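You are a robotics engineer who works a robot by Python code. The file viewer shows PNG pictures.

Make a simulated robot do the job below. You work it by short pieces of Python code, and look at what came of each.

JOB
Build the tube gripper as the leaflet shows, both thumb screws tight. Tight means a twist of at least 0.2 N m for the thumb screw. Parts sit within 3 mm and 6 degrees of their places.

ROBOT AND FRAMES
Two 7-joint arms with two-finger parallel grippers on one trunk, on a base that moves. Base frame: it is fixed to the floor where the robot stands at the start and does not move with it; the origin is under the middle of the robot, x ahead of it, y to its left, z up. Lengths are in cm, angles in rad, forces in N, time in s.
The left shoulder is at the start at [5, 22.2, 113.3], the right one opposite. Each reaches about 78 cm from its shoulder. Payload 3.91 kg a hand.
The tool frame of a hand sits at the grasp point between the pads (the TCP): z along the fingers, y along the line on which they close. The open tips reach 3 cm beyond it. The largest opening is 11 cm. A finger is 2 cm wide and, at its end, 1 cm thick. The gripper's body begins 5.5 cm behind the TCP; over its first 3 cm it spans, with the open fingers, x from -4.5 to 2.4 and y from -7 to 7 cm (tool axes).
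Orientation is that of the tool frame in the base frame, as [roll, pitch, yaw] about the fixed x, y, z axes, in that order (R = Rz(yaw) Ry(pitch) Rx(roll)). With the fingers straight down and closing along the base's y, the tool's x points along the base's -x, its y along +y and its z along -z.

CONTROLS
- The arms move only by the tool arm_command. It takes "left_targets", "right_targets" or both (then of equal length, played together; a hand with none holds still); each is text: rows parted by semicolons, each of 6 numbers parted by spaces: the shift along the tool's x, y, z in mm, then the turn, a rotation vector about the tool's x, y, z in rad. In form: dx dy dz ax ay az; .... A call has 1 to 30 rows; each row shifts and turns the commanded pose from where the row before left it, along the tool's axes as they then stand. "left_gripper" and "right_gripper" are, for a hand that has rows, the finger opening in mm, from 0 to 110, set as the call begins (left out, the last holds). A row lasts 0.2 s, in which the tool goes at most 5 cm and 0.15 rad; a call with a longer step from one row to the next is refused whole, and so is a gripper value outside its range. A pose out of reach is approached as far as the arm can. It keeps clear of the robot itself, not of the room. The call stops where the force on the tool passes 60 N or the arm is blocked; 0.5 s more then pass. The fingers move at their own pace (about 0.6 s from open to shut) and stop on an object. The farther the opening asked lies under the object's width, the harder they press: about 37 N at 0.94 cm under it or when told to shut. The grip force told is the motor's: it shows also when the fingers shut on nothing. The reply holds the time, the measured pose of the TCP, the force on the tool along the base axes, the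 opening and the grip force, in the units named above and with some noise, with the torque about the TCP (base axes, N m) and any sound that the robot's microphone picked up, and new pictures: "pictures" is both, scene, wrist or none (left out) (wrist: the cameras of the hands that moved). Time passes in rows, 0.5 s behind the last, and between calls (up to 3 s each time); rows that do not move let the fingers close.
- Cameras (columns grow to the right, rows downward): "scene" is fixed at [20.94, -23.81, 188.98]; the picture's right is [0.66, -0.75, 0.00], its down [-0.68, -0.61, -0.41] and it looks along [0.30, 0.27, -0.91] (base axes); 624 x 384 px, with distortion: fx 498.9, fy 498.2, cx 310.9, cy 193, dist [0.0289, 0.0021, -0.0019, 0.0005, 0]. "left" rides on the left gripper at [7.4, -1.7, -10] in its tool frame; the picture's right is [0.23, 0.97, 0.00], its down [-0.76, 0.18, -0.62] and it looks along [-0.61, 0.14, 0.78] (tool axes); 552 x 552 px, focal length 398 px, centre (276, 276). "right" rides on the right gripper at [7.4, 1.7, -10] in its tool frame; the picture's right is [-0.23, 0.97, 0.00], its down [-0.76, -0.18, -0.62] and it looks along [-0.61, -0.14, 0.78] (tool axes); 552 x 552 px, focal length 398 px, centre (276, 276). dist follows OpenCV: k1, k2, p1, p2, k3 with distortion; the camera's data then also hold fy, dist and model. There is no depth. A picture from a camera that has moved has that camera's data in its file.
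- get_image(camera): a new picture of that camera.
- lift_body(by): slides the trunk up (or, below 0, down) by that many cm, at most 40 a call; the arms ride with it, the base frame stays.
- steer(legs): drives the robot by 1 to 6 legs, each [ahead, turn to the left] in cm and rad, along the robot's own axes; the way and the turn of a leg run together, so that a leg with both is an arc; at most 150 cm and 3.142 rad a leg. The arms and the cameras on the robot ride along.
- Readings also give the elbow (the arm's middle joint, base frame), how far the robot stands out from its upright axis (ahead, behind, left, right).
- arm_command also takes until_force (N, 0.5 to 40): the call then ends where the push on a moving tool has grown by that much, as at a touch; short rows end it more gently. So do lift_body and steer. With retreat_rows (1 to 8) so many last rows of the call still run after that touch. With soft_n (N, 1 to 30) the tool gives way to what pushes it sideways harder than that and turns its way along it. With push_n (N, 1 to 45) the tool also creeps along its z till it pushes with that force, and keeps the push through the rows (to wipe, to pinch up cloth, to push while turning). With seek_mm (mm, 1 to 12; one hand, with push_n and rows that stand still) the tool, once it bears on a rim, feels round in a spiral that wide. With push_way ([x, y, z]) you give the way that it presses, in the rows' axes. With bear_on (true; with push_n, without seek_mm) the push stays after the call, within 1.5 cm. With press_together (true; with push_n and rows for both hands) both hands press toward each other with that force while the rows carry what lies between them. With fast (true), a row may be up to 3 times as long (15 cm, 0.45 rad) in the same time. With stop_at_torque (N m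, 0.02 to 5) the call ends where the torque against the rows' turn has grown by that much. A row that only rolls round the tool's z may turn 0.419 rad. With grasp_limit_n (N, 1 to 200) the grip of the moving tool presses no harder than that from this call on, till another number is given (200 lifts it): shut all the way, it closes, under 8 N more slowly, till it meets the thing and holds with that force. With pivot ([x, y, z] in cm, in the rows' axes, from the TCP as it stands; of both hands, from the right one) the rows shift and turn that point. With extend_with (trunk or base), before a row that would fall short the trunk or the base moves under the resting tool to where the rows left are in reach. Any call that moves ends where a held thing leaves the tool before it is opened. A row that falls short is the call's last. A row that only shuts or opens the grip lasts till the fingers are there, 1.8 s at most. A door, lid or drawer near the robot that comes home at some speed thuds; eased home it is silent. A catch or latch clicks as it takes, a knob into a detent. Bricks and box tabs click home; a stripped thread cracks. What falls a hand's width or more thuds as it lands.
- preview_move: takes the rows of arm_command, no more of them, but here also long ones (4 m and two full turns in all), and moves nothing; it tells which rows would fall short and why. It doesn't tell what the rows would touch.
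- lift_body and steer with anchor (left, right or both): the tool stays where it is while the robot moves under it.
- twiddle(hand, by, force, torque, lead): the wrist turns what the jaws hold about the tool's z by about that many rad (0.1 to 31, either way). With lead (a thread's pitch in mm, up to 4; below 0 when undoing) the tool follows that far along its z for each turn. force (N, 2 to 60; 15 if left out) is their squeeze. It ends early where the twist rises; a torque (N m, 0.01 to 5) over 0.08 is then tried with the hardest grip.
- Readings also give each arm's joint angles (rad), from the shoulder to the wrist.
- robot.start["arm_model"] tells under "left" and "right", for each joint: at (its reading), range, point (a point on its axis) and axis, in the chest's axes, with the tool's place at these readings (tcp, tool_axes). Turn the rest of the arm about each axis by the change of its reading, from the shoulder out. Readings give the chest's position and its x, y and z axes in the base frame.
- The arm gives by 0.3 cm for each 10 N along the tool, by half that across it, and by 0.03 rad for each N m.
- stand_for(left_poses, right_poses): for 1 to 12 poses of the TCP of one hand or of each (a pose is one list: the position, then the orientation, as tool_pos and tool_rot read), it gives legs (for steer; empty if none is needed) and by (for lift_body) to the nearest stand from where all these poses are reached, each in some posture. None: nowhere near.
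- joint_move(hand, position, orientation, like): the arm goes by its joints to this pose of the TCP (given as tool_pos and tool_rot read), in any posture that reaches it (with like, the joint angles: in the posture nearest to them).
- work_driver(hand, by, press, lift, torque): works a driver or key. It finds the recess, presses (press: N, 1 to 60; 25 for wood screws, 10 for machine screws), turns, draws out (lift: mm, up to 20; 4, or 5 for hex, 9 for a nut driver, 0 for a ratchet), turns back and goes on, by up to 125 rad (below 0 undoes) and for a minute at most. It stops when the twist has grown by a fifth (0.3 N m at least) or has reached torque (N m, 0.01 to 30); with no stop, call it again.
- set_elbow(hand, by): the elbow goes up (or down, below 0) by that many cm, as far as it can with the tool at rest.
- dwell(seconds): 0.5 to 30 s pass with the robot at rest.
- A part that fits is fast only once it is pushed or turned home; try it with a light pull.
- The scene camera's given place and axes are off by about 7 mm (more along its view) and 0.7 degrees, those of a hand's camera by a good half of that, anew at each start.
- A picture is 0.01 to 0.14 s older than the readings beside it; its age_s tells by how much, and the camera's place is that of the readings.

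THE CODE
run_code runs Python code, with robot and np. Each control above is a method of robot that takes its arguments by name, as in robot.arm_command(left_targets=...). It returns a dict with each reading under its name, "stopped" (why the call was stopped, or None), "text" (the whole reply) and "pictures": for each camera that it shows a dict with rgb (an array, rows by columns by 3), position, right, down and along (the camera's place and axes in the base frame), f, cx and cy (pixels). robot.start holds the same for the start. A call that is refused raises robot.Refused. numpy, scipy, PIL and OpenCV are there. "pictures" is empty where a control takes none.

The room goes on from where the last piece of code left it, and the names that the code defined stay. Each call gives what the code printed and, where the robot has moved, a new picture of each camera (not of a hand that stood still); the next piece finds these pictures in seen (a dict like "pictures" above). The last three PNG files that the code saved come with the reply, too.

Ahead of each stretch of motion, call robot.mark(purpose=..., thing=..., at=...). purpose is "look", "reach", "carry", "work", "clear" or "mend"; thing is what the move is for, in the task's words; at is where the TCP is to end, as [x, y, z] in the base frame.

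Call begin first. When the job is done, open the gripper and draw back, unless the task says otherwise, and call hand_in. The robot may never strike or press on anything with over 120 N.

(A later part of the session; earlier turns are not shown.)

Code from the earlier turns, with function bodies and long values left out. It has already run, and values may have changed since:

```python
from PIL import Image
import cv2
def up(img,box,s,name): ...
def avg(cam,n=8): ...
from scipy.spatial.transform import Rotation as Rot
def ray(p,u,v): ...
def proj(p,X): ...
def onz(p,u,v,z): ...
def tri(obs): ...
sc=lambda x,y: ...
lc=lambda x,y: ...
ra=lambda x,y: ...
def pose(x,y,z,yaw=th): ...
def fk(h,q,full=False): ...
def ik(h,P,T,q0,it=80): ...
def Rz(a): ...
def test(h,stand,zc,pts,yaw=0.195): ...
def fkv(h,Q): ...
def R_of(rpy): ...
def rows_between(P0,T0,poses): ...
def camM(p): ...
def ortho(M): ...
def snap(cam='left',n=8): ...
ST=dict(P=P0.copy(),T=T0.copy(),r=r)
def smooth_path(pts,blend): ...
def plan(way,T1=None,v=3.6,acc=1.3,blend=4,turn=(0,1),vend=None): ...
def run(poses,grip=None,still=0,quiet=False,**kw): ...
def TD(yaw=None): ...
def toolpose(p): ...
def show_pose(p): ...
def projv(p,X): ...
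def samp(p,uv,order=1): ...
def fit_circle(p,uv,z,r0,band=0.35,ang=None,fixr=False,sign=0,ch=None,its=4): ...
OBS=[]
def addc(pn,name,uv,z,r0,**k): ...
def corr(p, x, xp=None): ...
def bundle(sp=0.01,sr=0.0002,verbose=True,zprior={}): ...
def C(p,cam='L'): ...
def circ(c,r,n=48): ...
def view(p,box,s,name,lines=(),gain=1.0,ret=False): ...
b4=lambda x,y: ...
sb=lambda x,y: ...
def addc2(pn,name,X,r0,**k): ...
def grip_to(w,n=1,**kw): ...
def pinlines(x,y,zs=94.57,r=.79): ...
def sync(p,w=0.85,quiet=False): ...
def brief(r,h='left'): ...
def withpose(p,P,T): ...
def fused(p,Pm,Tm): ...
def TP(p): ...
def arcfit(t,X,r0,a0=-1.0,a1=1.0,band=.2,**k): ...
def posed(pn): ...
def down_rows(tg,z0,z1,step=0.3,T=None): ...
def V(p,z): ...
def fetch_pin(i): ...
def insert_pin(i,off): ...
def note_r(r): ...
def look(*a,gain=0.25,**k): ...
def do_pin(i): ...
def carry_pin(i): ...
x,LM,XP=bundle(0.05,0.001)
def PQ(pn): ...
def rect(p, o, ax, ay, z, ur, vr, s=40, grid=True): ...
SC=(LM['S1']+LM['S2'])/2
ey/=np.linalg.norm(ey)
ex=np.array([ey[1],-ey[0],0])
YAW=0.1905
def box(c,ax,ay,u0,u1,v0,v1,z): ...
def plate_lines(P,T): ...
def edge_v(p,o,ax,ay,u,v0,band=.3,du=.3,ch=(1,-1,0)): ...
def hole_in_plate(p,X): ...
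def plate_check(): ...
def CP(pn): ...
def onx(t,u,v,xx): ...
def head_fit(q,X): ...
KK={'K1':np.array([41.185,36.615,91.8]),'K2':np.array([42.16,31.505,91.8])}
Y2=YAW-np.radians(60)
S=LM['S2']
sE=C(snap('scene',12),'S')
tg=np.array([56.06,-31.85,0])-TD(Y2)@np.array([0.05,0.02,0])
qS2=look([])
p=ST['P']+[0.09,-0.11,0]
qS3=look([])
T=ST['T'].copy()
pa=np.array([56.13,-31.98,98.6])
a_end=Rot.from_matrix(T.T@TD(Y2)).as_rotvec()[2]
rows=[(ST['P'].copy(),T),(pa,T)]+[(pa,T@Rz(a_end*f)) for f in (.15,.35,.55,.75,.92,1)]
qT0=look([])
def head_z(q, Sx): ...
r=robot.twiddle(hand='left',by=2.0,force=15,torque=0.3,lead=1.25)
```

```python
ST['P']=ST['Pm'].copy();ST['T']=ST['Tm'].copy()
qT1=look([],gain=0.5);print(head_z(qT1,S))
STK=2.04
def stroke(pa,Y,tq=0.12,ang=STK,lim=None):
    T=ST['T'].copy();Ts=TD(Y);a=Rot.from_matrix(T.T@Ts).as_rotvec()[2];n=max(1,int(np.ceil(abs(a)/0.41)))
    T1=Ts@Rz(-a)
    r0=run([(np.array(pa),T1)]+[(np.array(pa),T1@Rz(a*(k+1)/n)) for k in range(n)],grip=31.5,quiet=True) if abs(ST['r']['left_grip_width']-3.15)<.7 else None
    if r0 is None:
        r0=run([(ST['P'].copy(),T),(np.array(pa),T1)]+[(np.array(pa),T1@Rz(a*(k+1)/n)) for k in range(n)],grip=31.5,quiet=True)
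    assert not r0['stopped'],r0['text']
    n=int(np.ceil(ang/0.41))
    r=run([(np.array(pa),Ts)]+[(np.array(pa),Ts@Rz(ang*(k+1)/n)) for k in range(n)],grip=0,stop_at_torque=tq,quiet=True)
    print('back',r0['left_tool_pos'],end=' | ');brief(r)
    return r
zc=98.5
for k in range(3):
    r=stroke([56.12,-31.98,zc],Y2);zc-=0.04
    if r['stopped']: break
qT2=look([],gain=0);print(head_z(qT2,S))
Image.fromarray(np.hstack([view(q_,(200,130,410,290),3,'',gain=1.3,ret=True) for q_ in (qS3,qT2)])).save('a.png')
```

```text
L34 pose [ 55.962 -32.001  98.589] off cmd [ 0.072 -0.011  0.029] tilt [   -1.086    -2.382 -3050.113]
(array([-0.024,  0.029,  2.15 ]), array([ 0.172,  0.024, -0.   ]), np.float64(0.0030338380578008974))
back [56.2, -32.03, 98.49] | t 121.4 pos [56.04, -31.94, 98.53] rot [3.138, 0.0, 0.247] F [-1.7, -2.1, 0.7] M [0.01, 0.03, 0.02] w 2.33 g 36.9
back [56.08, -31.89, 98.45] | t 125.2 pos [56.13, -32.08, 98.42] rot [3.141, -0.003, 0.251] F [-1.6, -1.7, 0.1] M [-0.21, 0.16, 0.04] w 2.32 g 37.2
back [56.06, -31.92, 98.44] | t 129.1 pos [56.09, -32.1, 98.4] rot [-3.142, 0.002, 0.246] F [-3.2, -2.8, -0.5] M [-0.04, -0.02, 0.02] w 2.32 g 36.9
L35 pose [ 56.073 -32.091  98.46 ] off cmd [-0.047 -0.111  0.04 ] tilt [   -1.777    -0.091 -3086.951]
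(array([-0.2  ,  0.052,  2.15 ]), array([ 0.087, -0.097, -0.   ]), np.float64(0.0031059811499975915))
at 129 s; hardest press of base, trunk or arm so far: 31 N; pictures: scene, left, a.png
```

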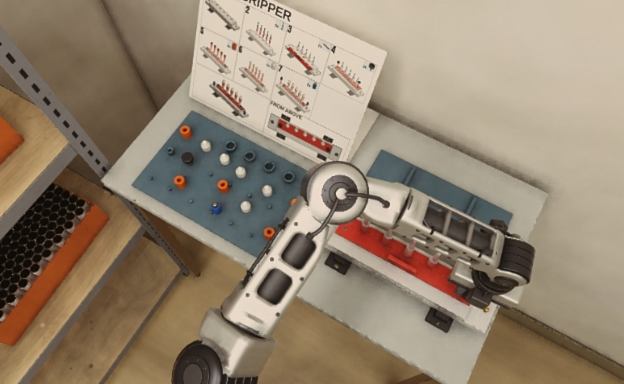

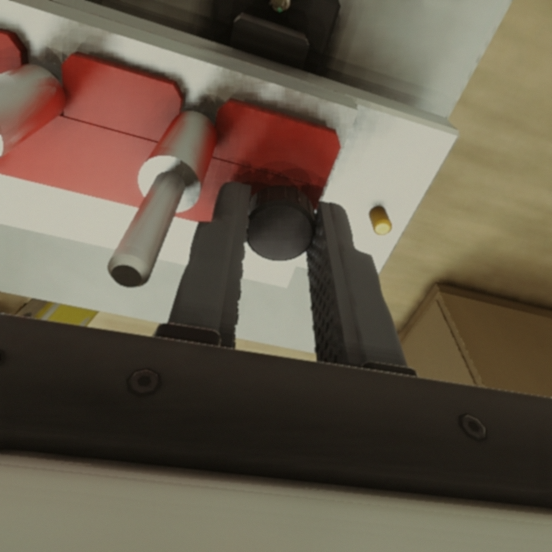

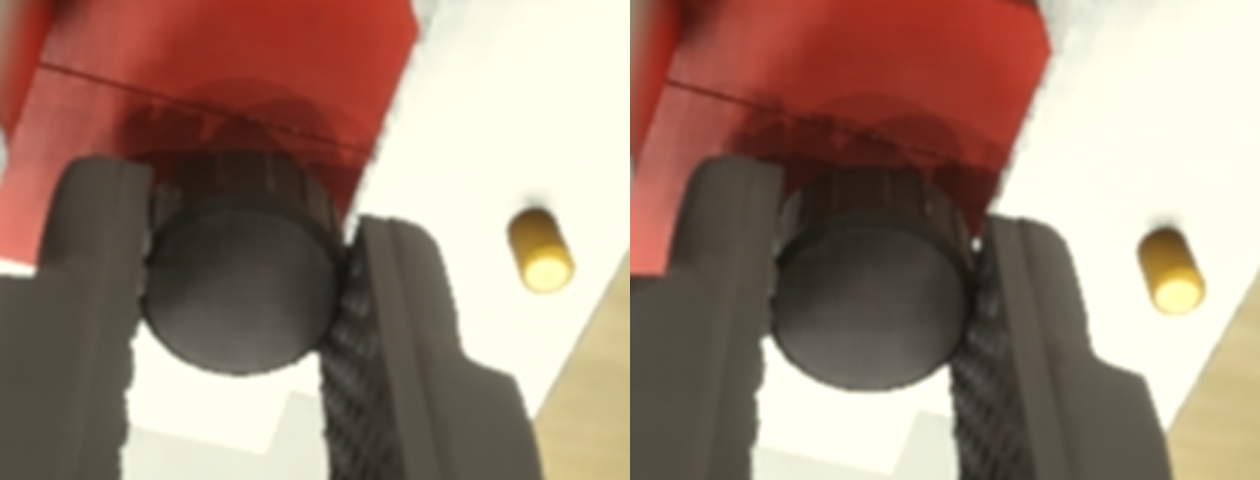

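```python
ST['P']=np.array([56.12,-31.98,zc+0.04])
nst=5
for k in range(9):
    r=stroke([56.16,-32.05,zc],Y2);zc=max(zc-0.035,97.95);nst+=1
    if r['stopped']: break
Pc=ST['P'].copy();qT3=look([],gain=0);print(head_z(qT3,S),nst)
if not r['stopped']: ST['P']=Pc
Image.fromarray(np.hstack([view(q_,(200,130,410,290),3,'',gain=1.3,ret=True) for q_ in (qS3,qT3)])).save('a.png')
```

```text
back [56.26, -31.94, 98.43] | t 133.5 pos [55.94, -32.03, 98.16] rot [3.14, 0.002, 0.243] F [-5.7, -1.5, 0.4] M [-0.06, -0.02, -0.04] w 2.34 g 36.7
back [56.23, -31.83, 98.27] | t 138.2 pos [56.1, -32.01, 98.33] rot [3.139, 0.002, 0.244] F [-5.5, -0.9, 0.4] M [-0.11, 0.14, 0.0] w 2.33 g 37.0
back [56.29, -32.11, 98.23] | t 142.7 pos [56.03, -32.0, 98.33] rot [3.141, -0.002, 0.246] F [-3.3, 1.4, 0.4] M [0.0, -0.05, 0.0] w 2.36 g 36.6
back [56.12, -31.96, 98.25] | t 147.1 pos [56.06, -32.01, 98.22] rot [3.142, -0.002, 0.246] F [-5.4, 0.4, 0.3] M [-0.11, -0.01, 0.02] w 2.32 g 36.8
back [56.32, -32.14, 98.17] | t 151.4 pos [55.93, -31.94, 98.14] rot [3.138, 0.0, 0.246] F [-5.1, -0.1, 0.3] M [-0.23, 0.15, 0.0] w 2.33 g 36.9
back [56.26, -32.17, 98.15] | t 155.8 pos [56.05, -31.88, 98.09] rot [3.137, 0.002, 0.246] F [-5.7, -1.4, -0.3] M [-0.24, 0.14, 0.01] w 2.32 g 36.9
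back [56.27, -32.05, 98.16] | t 160.3 pos [56.12, -31.92, 98.22] rot [3.14, 0.001, 0.25] F [-3.4, -0.3, 0.7] M [-0.29, 0.17, 0.07] w 2.32 g 36.9
back [56.32, -31.99, 98.16] | t 164.0 pos [56.1, -32.21, 98.1] rot [3.138, 0.001, 1.851] F [-0.1, -0.6, 0.1] M [0.02, -0.04, -0.12] w 2.3 g 36.8
   >> stopped in row 3 (left hand): the torque grew by the amount asked; the commanded pose is now the measured one
L36 pose [ 56.133 -32.15   98.122] off cmd [0.033 0.06  0.022] tilt [    2.993    -3.161 -1482.198]
(array([-0.105,  0.056,  2.15 ]), array([0.167, 0.049, 0.   ]), np.float64(0.0038278992989035495)) 13
at 164 s; hardest press of base, trunk or arm so far: 31 N; pictures: scene, left, a.png
```

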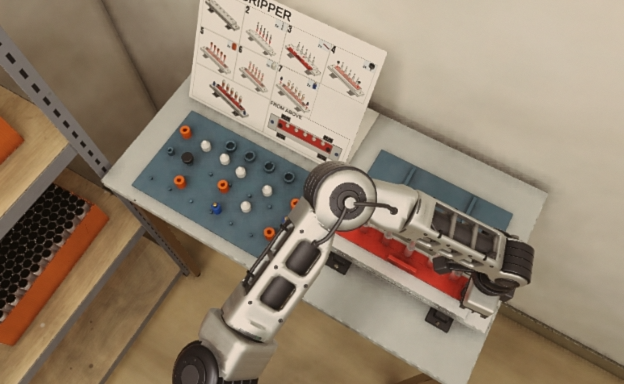

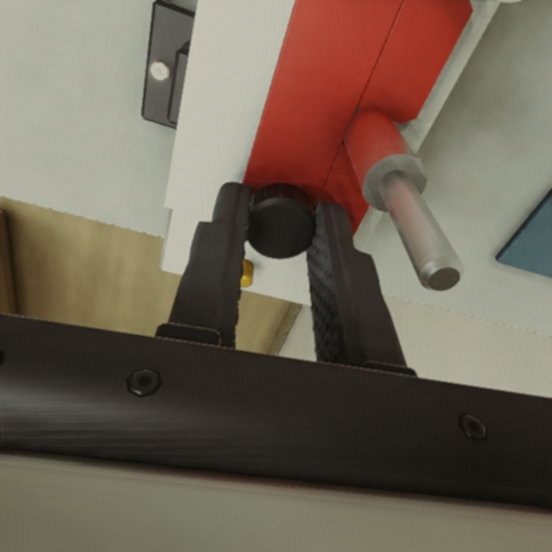

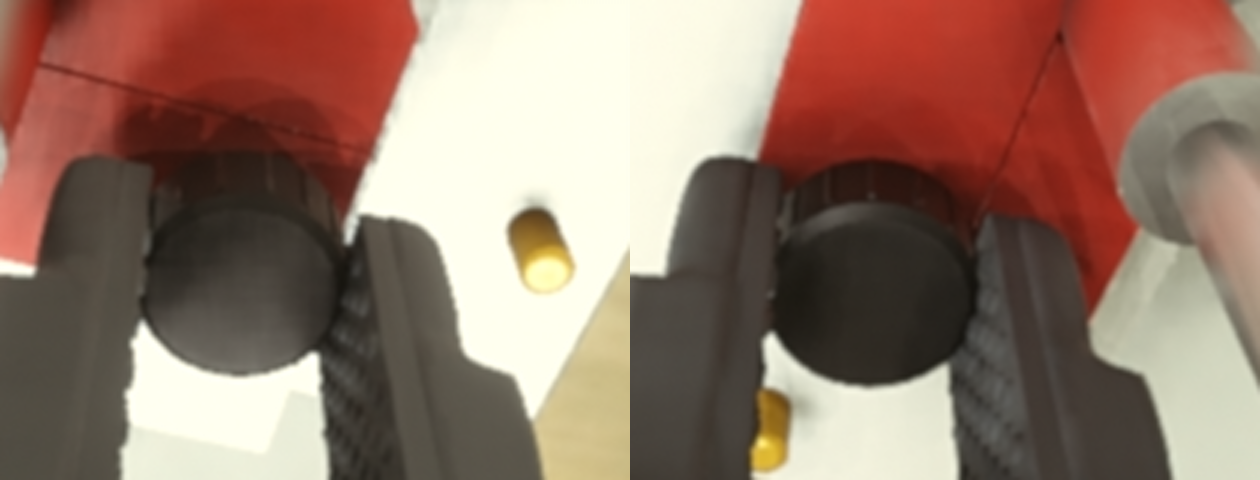

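```python
for nm in ('L2','L3'): pass
N2=tri([(PQ('L7'),91.5,83),(PQ('L32'),381.5,220.3),(PQ('L3'),188.5,186),(PQ('S0'),295+956/5,140+849/5)]);print(N2)
F2=tri([(PQ('L23'),28.5,55),(PQ('L36'),160,71),(PQ('L3'),200.7,93.7),(PQ('L31'),203,17),(PQ('S0'),295+713/5,140+917/5)]);print(F2)
ims=[]
for pn in ('L7','L8','L32','L34','L35'):
    p=PQ(pn);u=projv(p,N2[0])[0];ims.append(cv2.resize(view(p,(u[0]-20,u[1]-22,u[0]+20,u[1]+18),6,'',[circ(N2[0],.33)],ret=True),(240,240)))
ims2=[]
for pn in ('L23','L24','L30','L31','L36'):
    p=PQ(pn);u=projv(p,F2[0])[0];ims2.append(cv2.resize(view(p,(u[0]-20,u[1]-20,u[0]+20,u[1]+20),6,'',[circ(F2[0],.5)],ret=True),(240,240)))
Image.fromarray(np.vstack([np.hstack(ims),np.hstack(ims2)])).save('a.png')
view(qT3,(200,130,360,290),7,'b.png',[circ(V(S,95.81),1.22),circ(V(S,94.61),1.25),(circ(V(S,96.2),1.22),(0,255,255)),(circ(V(S,95.0),1.25),(0,255,255))],gain=1.8)
```

```text
(array([ 56.724, -36.46 ,  93.696]), [0.09, 0.01, 0.05, 0.11])
(array([ 49.911, -31.461,  88.807]), [0.01, 0.09, 0.05, 0.06, 0.07])
at 164 s; hardest press of base, trunk or arm so far: 31 N; pictures: a.png, b.png
```

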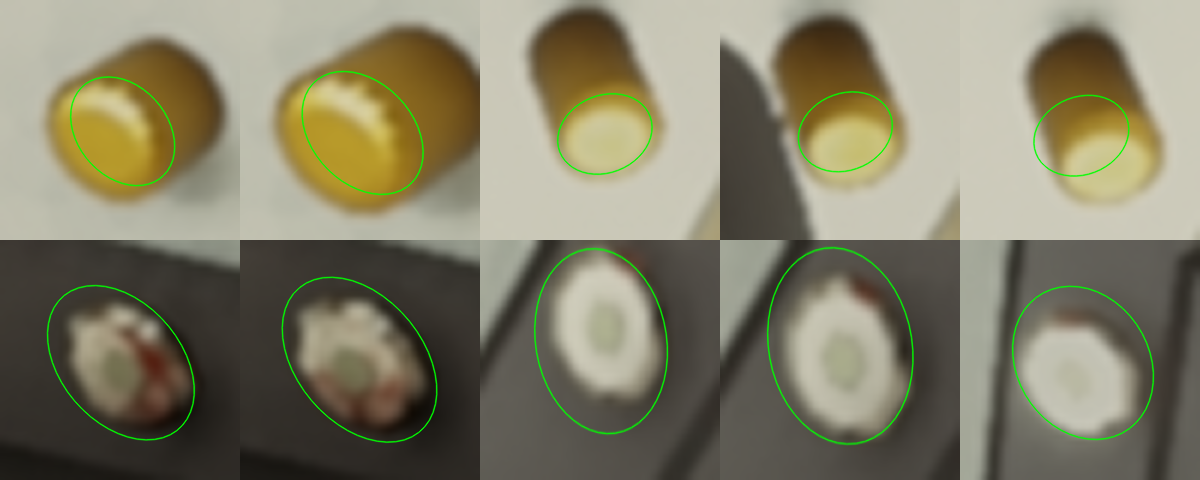

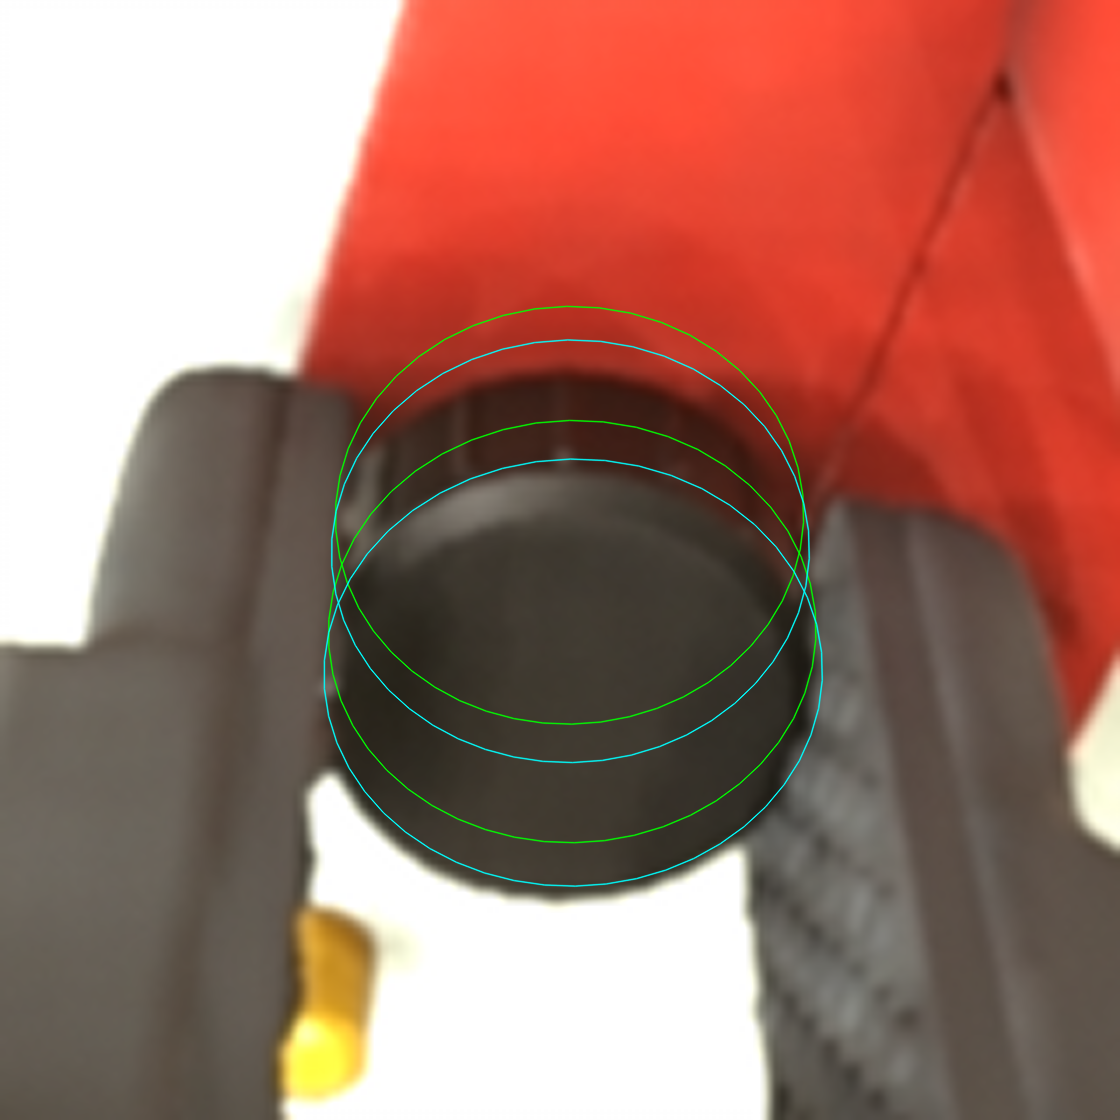

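```python
def creep(da,n,tq):
    p=ST['P'].copy();T=ST['T'].copy()
    r=run([(p,T@Rz(da*(k+1))) for k in range(n)],stop_at_torque=tq);return r
ST['P']=ST['Pm'].copy()
r=creep(0.015,2,0.4)
r=creep(0.02,3,0.3) if r['left_wrist_torque'][2]<0.2 and not r['stopped'] else r
```

```text
t 164.8 pos [56.1, -32.21, 98.1] rot [3.139, 0.003, 1.828] F [0.3, 0.2, 0.0] M [-0.02, -0.02, 0.11] w 2.3 g 37.3
t 165.7 pos [56.09, -32.22, 98.1] rot [3.139, 0.0, 1.762] F [0.0, -0.5, 0.4] M [-0.01, 0.02, 0.12] w 2.3 g 36.8
at 166 s; hardest press of base, trunk or arm so far: 31 N; pictures: scene, left
```

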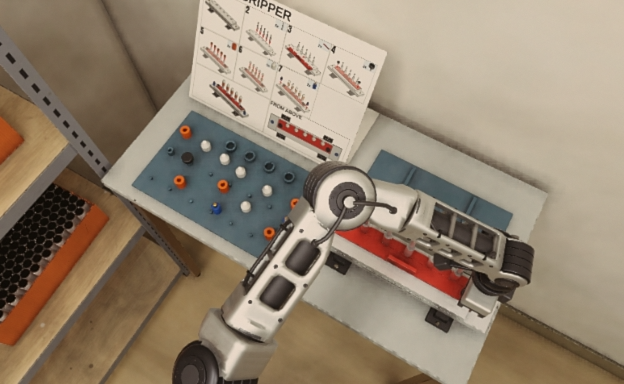

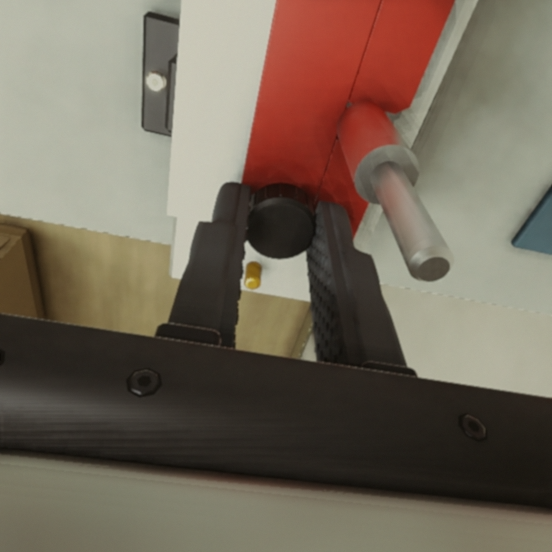

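```python
r=creep(0.1,7,0.2)
if not r['stopped'] and r['left_wrist_torque'][2]<0.27: r=creep(0.1,8,max(0.05,0.32-r['left_wrist_torque'][2]))
```

```text
t 167.7 pos [56.11, -32.2, 98.04] rot [3.137, 0.0, 1.07] F [-3.8, 0.1, 1.3] M [-0.03, -0.09, 0.21] w 2.3 g 36.9
t 170.3 pos [56.0, -32.04, 98.02] rot [3.138, 0.001, 0.49] F [-0.2, 0.1, 0.3] M [-0.08, 0.09, -0.11] w 2.3 g 36.9
   >> stopped in row 7 (left hand): the torque grew by the amount asked; the commanded pose is now the measured one
at 170 s; hardest press of base, trunk or arm so far: 31 N; pictures: scene, left
```

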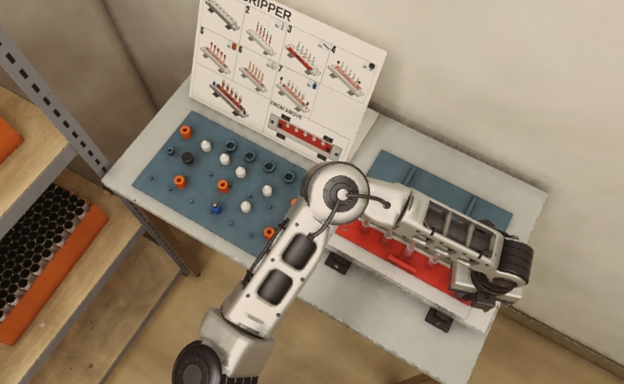

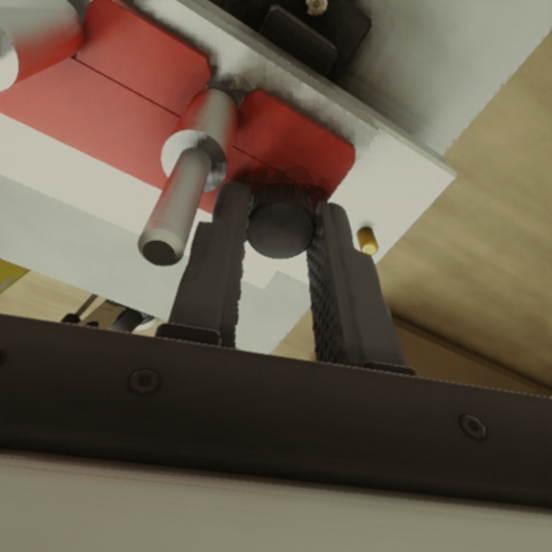

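```python
r=creep(0.05,4,0.55)
s_=C(snap('scene',12),'S')
X=LM['S1']+[0,0,.5];c,rr,e=hole_in_plate(s_,X);print('S1 u,v of plate hole',(c-X)@ex,(c-X)@ey,rr,e)
view(s_,(300,190,510,340),5,'b.png')
```

```text
t 172.1 pos [56.01, -32.02, 98.02] rot [3.141, 0.003, 0.314] F [-1.9, 3.7, 0.0] M [-0.18, -0.05, 0.35] w 2.3 g 36.8
S1 u,v of plate hole -0.032503183471126545 -0.03164862412914261 0.3577907019407649 0.004515590520491556
at 172 s; hardest press of base, trunk or arm so far: 31 N; pictures: scene, left, b.png
```

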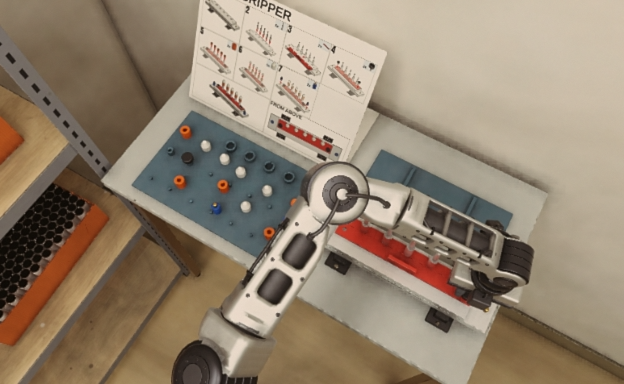

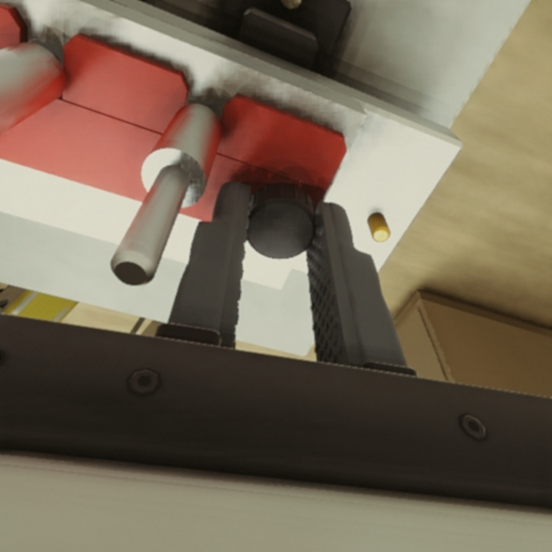

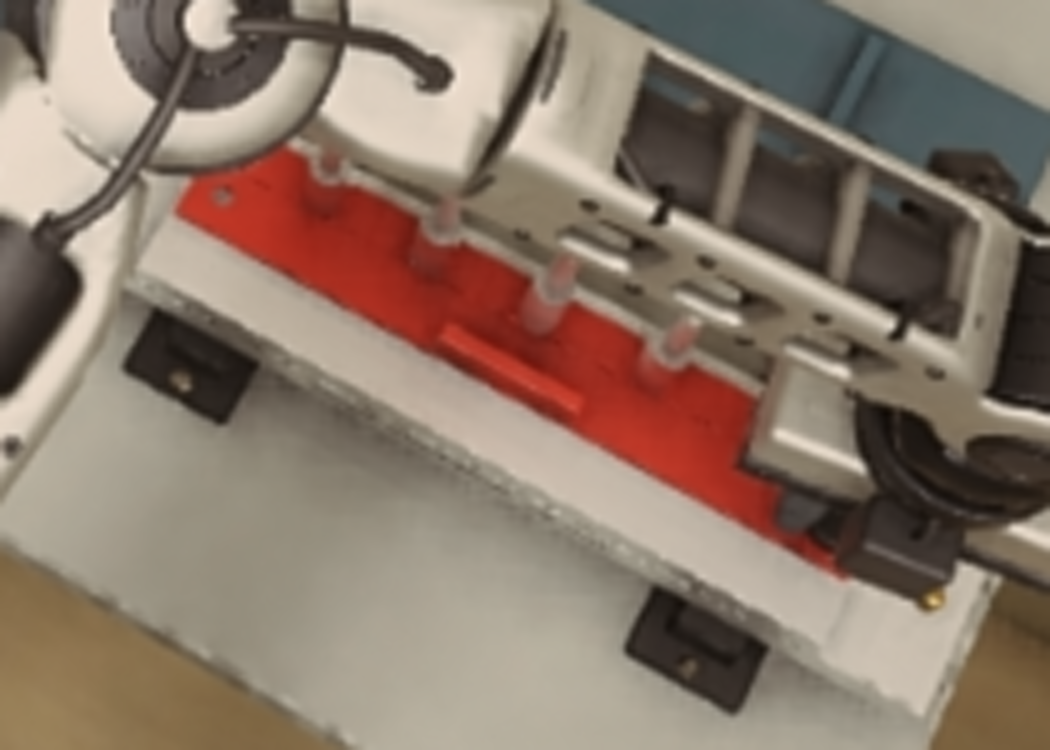

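```python
p=ST['P'].copy()
robot.mark(purpose='clear',thing='first thumb screw',at=V(p,107).tolist())
grip_to(32,quiet=True)
Y1=YAW-np.radians(4)
K=KK['K2']
robot.mark(purpose='reach',thing='second thumb screw',at=V(K,93.8).tolist())
way=[V(p,107.2),V(SC+13*ey-1*ex,107),V(K,101.5),V(K,97.3)]
ps=plan(way,TD(Y1),blend=[2,5,3],turn=(.1,.92),v=4)
print(len(ps),Rot.from_matrix(ps[8][1]@ST['T'].T).as_rotvec(),robot.preview_move(left_targets=rows_between(ST['P'],ST['T'],ps))['text'])
steps=[Rot.from_matrix(a[1].T@b[1]).magnitude() for a,b in zip(ps,ps[1:])];print(max(steps));assert max(steps)<.15
run(ps)
qK=look(['O1'])
cK2=head_fit(qK,K)
view(qK,(120,40,440,260),4,'a.png',[circ(cK2[0],1.22),circ(V(cK2[0],90.6),1.25)]+[circ(V(KK['K1'],z),.65) for z in (88.4,90.0)],gain=1.6)
sE=C(snap('scene',16),'S');view(sE,(435,265,500,325),14,'b.png',[circ(V(S,96.2),1.22),circ(V(S,95.0),1.25)],gain=1.3)
```

```text
29 [-0.     0.001  0.696] every row is in reach
0.13825609789692905
t 179.4 pos [41.83, 31.53, 97.31] rot [3.142, -0.004, -3.02] F [0.4, 0.2, 0.1] M [-0.02, 0.03, -0.01] w 3.25 g 0.1
  O1 [ 0.059 -0.067] r 0.413 e 0.018 
L37 pose [41.767 31.589 97.353] off cmd [-0.393  0.084  0.053] tilt [ -0.194   3.926 -68.977]
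91.75 [42.051 31.616 91.75 ] 0.00345355241084358
90.6 [42.088 31.633 90.6  ] 0.004945140395594012
at 179 s; hardest press of base, trunk or arm so far: 31 N; pictures: scene, left, a.png, b.png
```

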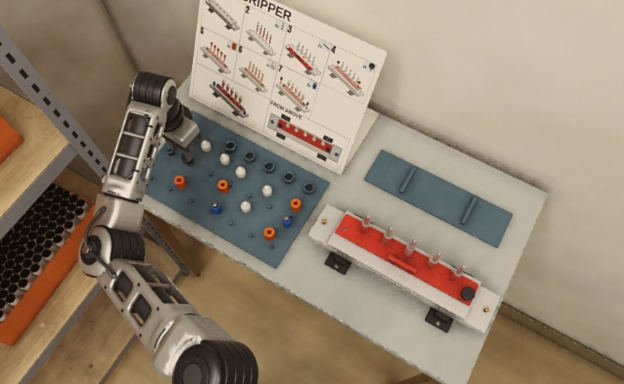

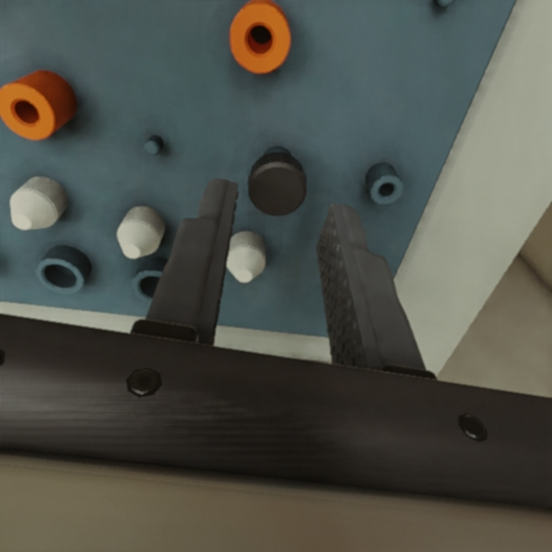

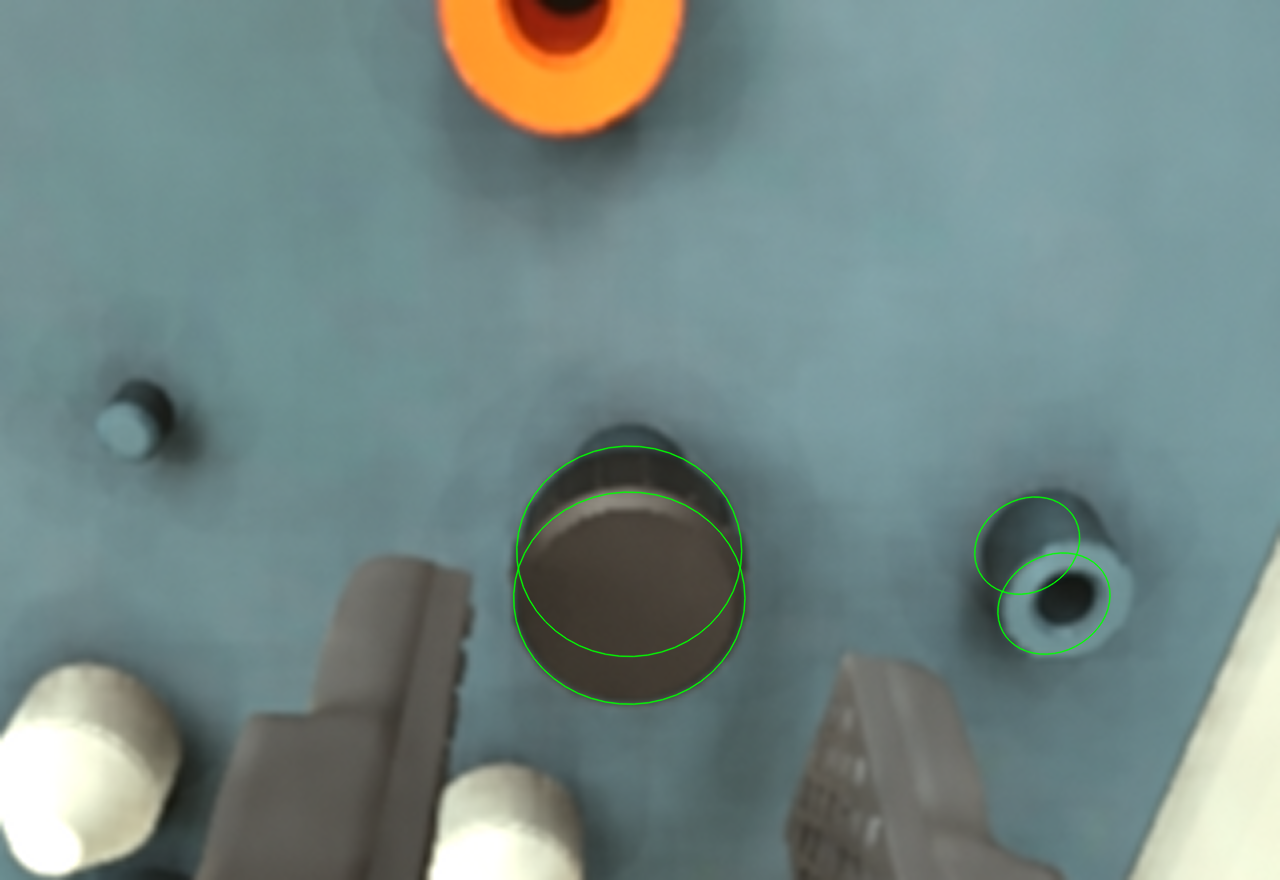

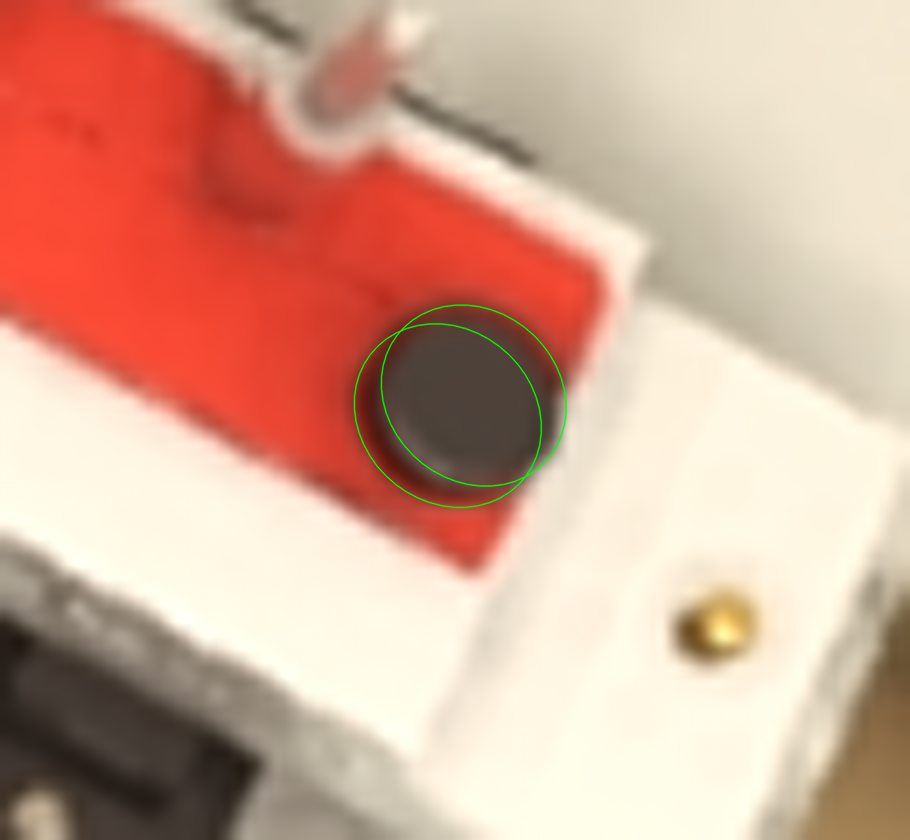

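```python
print(ST['r']['left_elbow'],ST['r']['left_joint angles'])
OBS[:]=[o_ for o_ in OBS if o_[0]!='L37']
qK=look(['O2','O3'],gain=0)
cK2=head_fit(qK,K)
Kc=cK2[0]
assert np.linalg.norm(Kc[:2]-K[:2])<.25
run(plan([V(Kc,95.8),V(Kc,93.8)],TD(Y1),v=2))
r=grip_to(0);assert 2.2<r['left_grip_width']<2.7
qg=look(['O2','O3']);KOFF=qg['T'].T@(V(Kc,91.8)-qg['P']);print('head top in tool',KOFF)
t=TP(qg);print('head',fit_circle(t,projv(t,KOFF+[0,0,.05])[0],KOFF[2]+.05,1.22,band=.15,ang=np.pi-.22+np.linspace(-.9,.9,30),sign=1,ch=[-1,.3,1],fixr=True))
print(ST['r']['left_elbow'],ST['r']['left_joint angles'])
```

```text
[17.69, 17.98, 108.11] [-1.08, 0.838, 1.644, 1.281, 1.112, -1.885, -0.321]
  O2 [-0.014  0.089] r 0.440 e 0.003 
  O3 [-0.044  0.114] r 0.441 e 0.004 
L38 pose [41.822 31.444 97.404] off cmd [ 0.055 -0.144  0.051] tilt [ -1.086   3.408 -69.119]
91.75 [42.135 31.476 91.75 ] 0.004039668004543362
90.6 [42.164 31.49  90.6  ] 0.004656208890984179
t 180.5 pos [42.14, 31.55, 93.83] rot [3.142, -0.002, -3.019] F [0.1, -0.1, 0.4] M [-0.01, 0.01, -0.02] w 3.25 g 0.1
t 181.0 pos [42.13, 31.55, 93.81] rot [-3.141, -0.001, -3.009] F [0.2, 0.6, 0.2] M [0.01, -0.01, -0.02] w 2.34 g 37.2
   >> left_mean force: [-0.35, 0.09, -0.02]
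  O2 [-0.019  0.037] r 0.486 e 0.017 
L39 pose [42.181 31.453 93.793] off cmd [ 0.046 -0.023 -0.007] tilt [ -0.116   1.81  -58.748]
head top in tool [0.039 0.029 1.993]
head (array([280.216, 229.411]), array([0.02 , 0.019, 2.043]), 1.22, np.float64(0.005207179275647605))
[17.55, 17.54, 106.77] [-1.021, 0.817, 1.543, 1.262, 1.091, -1.805, -0.319]
at 181 s; hardest press of base, trunk or arm so far: 31 N; pictures: scene, left
```

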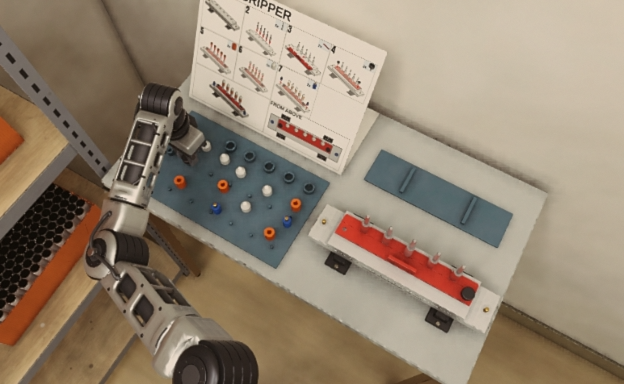

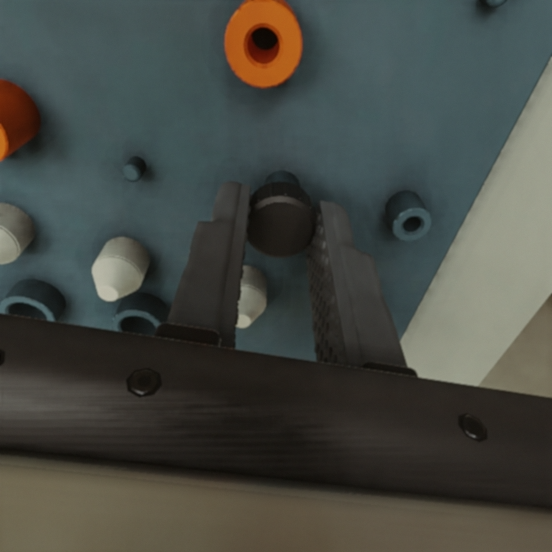

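```python
p=ST['P'].copy();S=LM['S1']
robot.mark(purpose='carry',thing='second thumb screw',at=V(S,98.7).tolist())
way=[V(p,102.5),V(S-0.6*ex+2*ey,102.5),V(S,100.7)]
ps=plan(way,TD(Y1),blend=[5,1.5],v=4)
tst=ps+[(V(S,98.7),TD(Y1)),(V(S,98.2),TD(Y1-1.0)),(V(S,98.2),TD(Y1-2.04))]
tx=robot.preview_move(left_targets=rows_between(ST['P'],ST['T'],tst))['text'];print(len(ps),tx)
assert 'every row' in tx
run(ps)
print(ST['r']['left_elbow'],ST['r']['left_joint angles'])
qS=look([])
view(qS,(180,100,380,300),5,'a.png',[circ(V(S,94.61),.36),circ(S,.32)],gain=1.3)
Image.fromarray(np.hstack([rect(qS,S,ex,ey,94.61,(-2,2),(-2,2),s=140),rect(qS,S,ex,ey,94.11,(-2,2),(-2,2),s=140)])).save('b.png')
print(fit_circle(qS,projv(qS,V(S,94.61))[0],94.61,.36,band=.2,ang=Y1+np.pi-0.22+np.linspace(-1.5,1.5,30),sign=1,ch=[1,-1,0],fixr=True))
print('plate near edge',[(v,round(edge_v(qS,V(SC,SC[2]),ey,ex,v,-1.55,du=.4),3)) for v in (13.5,12,10,8,6)])
print('block near edge',[(v,round(edge_v(qS,V(SC,SC[2]),ey,ex,v,-4.2,du=.4,ch=(1,1,1)),3)) for v in (13,11,8,6)])
print('plate end',edge_v(qS,V(SC,94.61),ex,ey,-1.1,14.65,du=.15))
```

```text
15 every row is in reach
t 184.4 pos [51.19, -6.01, 100.78] rot [-3.14, 0.005, -3.019] F [-0.9, 0.2, -0.5] M [0.01, -0.02, 0.01] w 2.34 g 37.5
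[31.5, 14.57, 113.59] [-0.932, 1.361, 1.129, 1.977, 1.525, -1.789, 1.011]
L40 pose [ 51.147  -6.044 100.764] off cmd [ 0.021 -0.009  0.064] tilt [  0.019  -3.737 -68.804]
(array([279.085, 177.119]), array([51.112, -6.069, 94.61 ]), 0.36, np.float64(0.006254593079730622))
plate near edge [(13.5, np.float64(-1.506)), (12, np.float64(-1.513)), (10, np.float64(-1.515)), (8, np.float64(-1.518)), (6, np.float64(-1.522))]
block near edge [(13, np.float64(-4.221)), (11, np.float64(-4.222)), (8, np.float64(-4.221)), (6, np.float64(-4.221))]
plate end 14.56162245036579
at 184 s; hardest press of base, trunk or arm so far: 31 N; pictures: scene, left, a.png, b.png
```

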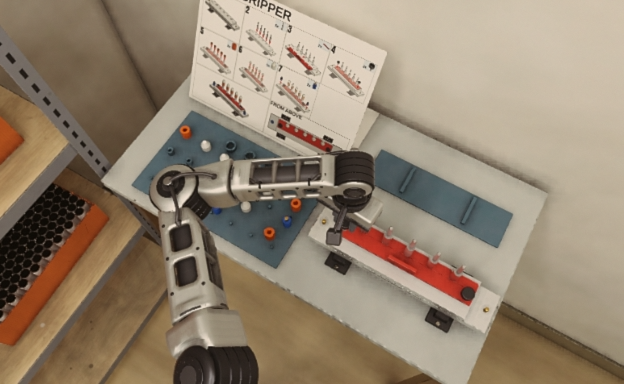

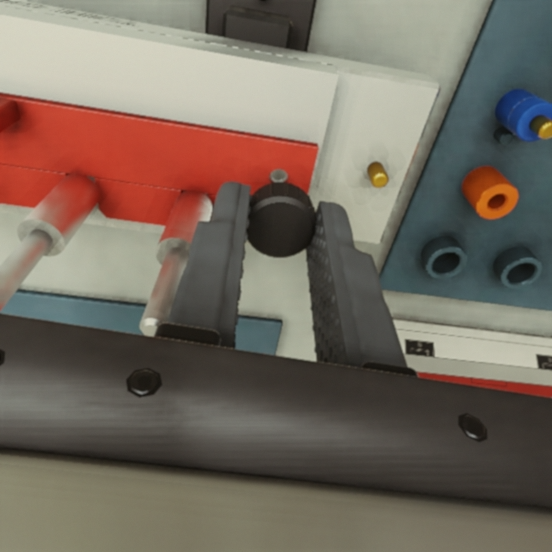

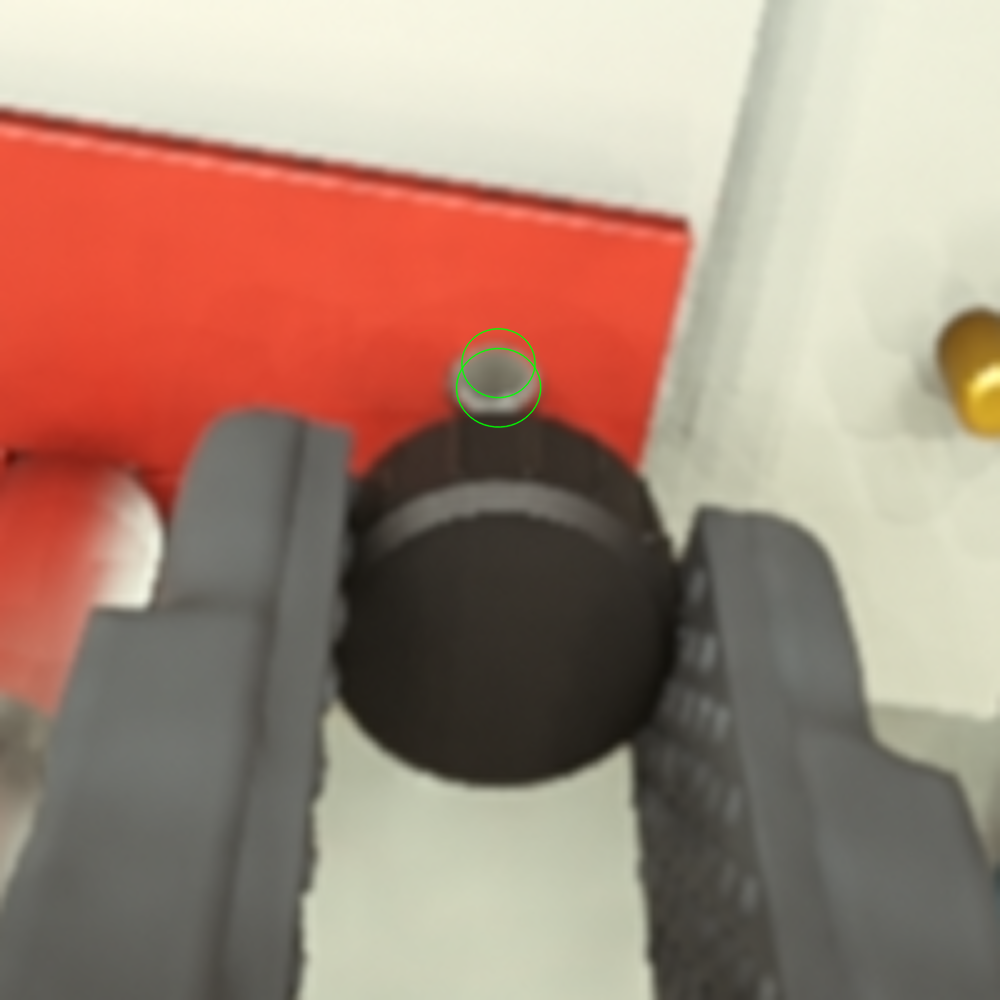

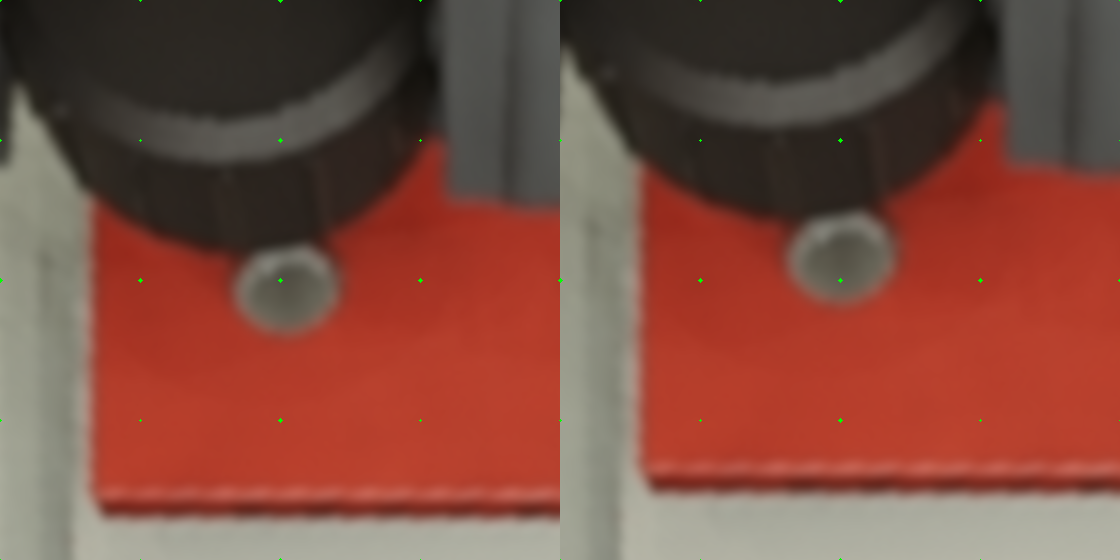

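```python
tg=np.array([51.115,-6.05,0])-TD(Y1)@np.array([0.02,0.02,0])
r=run(down_rows(tg,100.5,98.0,step=.25,T=TD(Y1)),until_force=4)
qS2=look([])
view(qS2,(180,100,380,300),4,'a.png',[circ(V(S,94.61),.36),circ(S,.32)],gain=1.3)
print(tg)
```

```text
t 187.1 pos [51.23, -6.08, 98.58] rot [-3.14, 0.005, -3.019] F [0.1, -0.9, 1.0] M [-0.03, 0.02, 0.02] w 2.34 g 37.0
   >> stopped in row 11 (left hand): the force on the tool changed by as much as was asked; the commanded pose now lies on the row's line, as far along as the tool got
L41 pose [51.208 -6.019 98.618] off cmd [-0.022  0.061  0.038] tilt [ -0.814  -3.943 -68.375]
[51.137 -6.067  0.   ]
at 187 s; hardest press of base, trunk or arm so far: 31 N; pictures: scene, left, a.png
```

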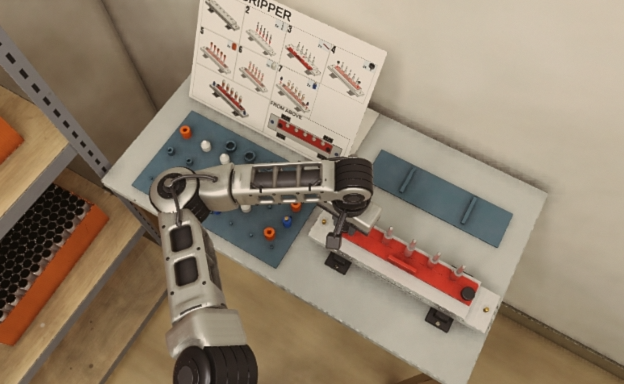

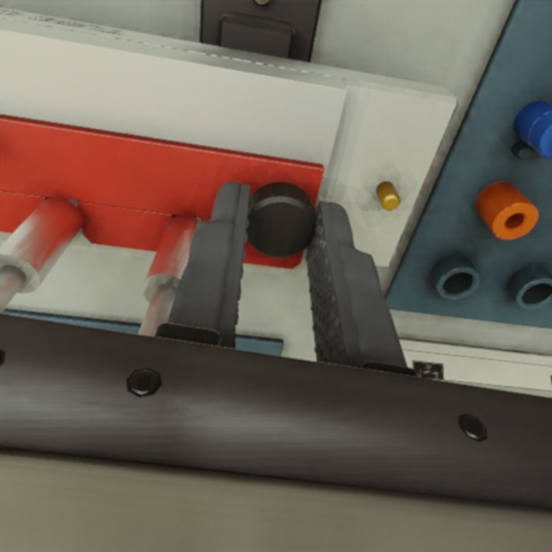

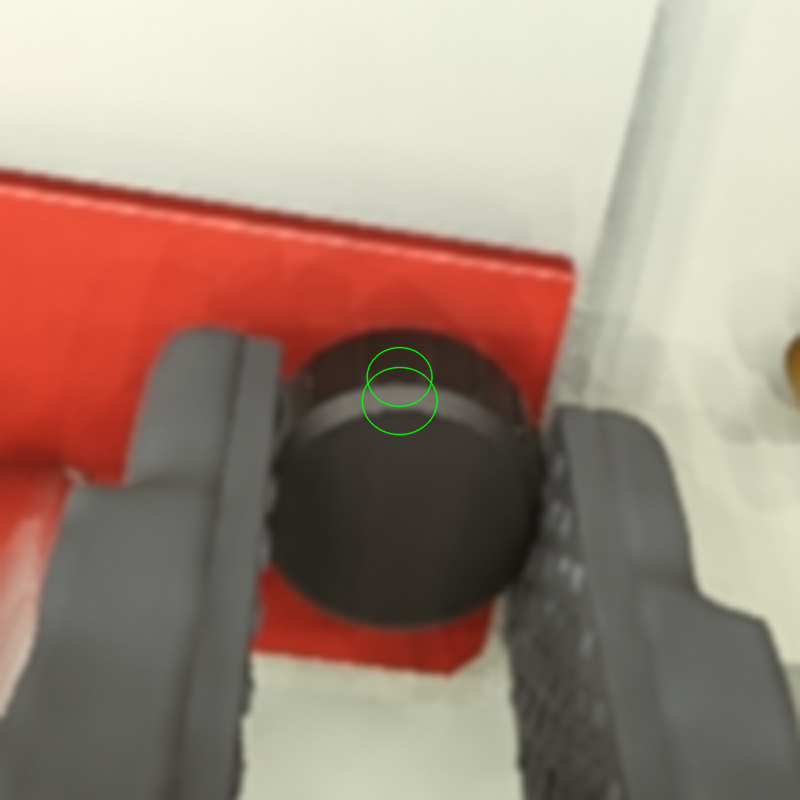

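```python
robot.mark(purpose='work',thing='second thumb screw',at=[51.14,-6.04,98.1])
ST['P']=V(tg,ST['P'][2]);p=ST['P'].copy();T=ST['T'].copy()
r=run([(p,T@Rz(a)) for a in (0.3,0.7,1.1,1.5,1.85,2.04)],push_n=4,stop_at_torque=0.2)
assert not r['stopped']
ST['P']=V(p,ST['Pm'][2]-0.08)
zc=98.5;nst=1
for k in range(3):
    r=stroke([p[0],p[1],zc],Y1,tq=0.3);zc-=0.035;nst+=1
    if r['stopped']: break
print(ST['r']['left_elbow'],ST['r']['left_joint angles'])
```

```text
t 188.8 pos [51.04, -6.18, 98.58] rot [-3.139, 0.003, 1.223] F [-4.1, -3.2, 1.2] M [-0.04, 0.05, 0.07] w 2.34 g 37.0
back [51.19, -6.06, 98.57] | t 192.9 pos [51.09, -6.11, 98.5] rot [-3.139, 0.003, 1.218] F [-4.7, -5.3, 0.5] M [-0.06, -0.15, 0.02] w 2.37 g 36.9
back [51.26, -5.99, 98.47] | t 197.3 pos [50.98, -6.01, 98.34] rot [-3.141, 0.003, 1.221] F [-4.3, -4.8, -0.5] M [0.03, -0.04, 0.02] w 2.31 g 36.9
back [51.29, -6.03, 98.47] | t 201.6 pos [50.98, -6.13, 98.49] rot [3.14, 0.001, 1.219] F [-4.9, -4.2, 0.2] M [-0.13, -0.12, 0.02] w 2.32 g 37.3
[31.41, 14.38, 111.76] [-0.752, 1.316, 0.906, 1.983, 1.457, -1.766, -1.044]
at 202 s; hardest press of base, trunk or arm so far: 31 N; pictures: scene, left
```

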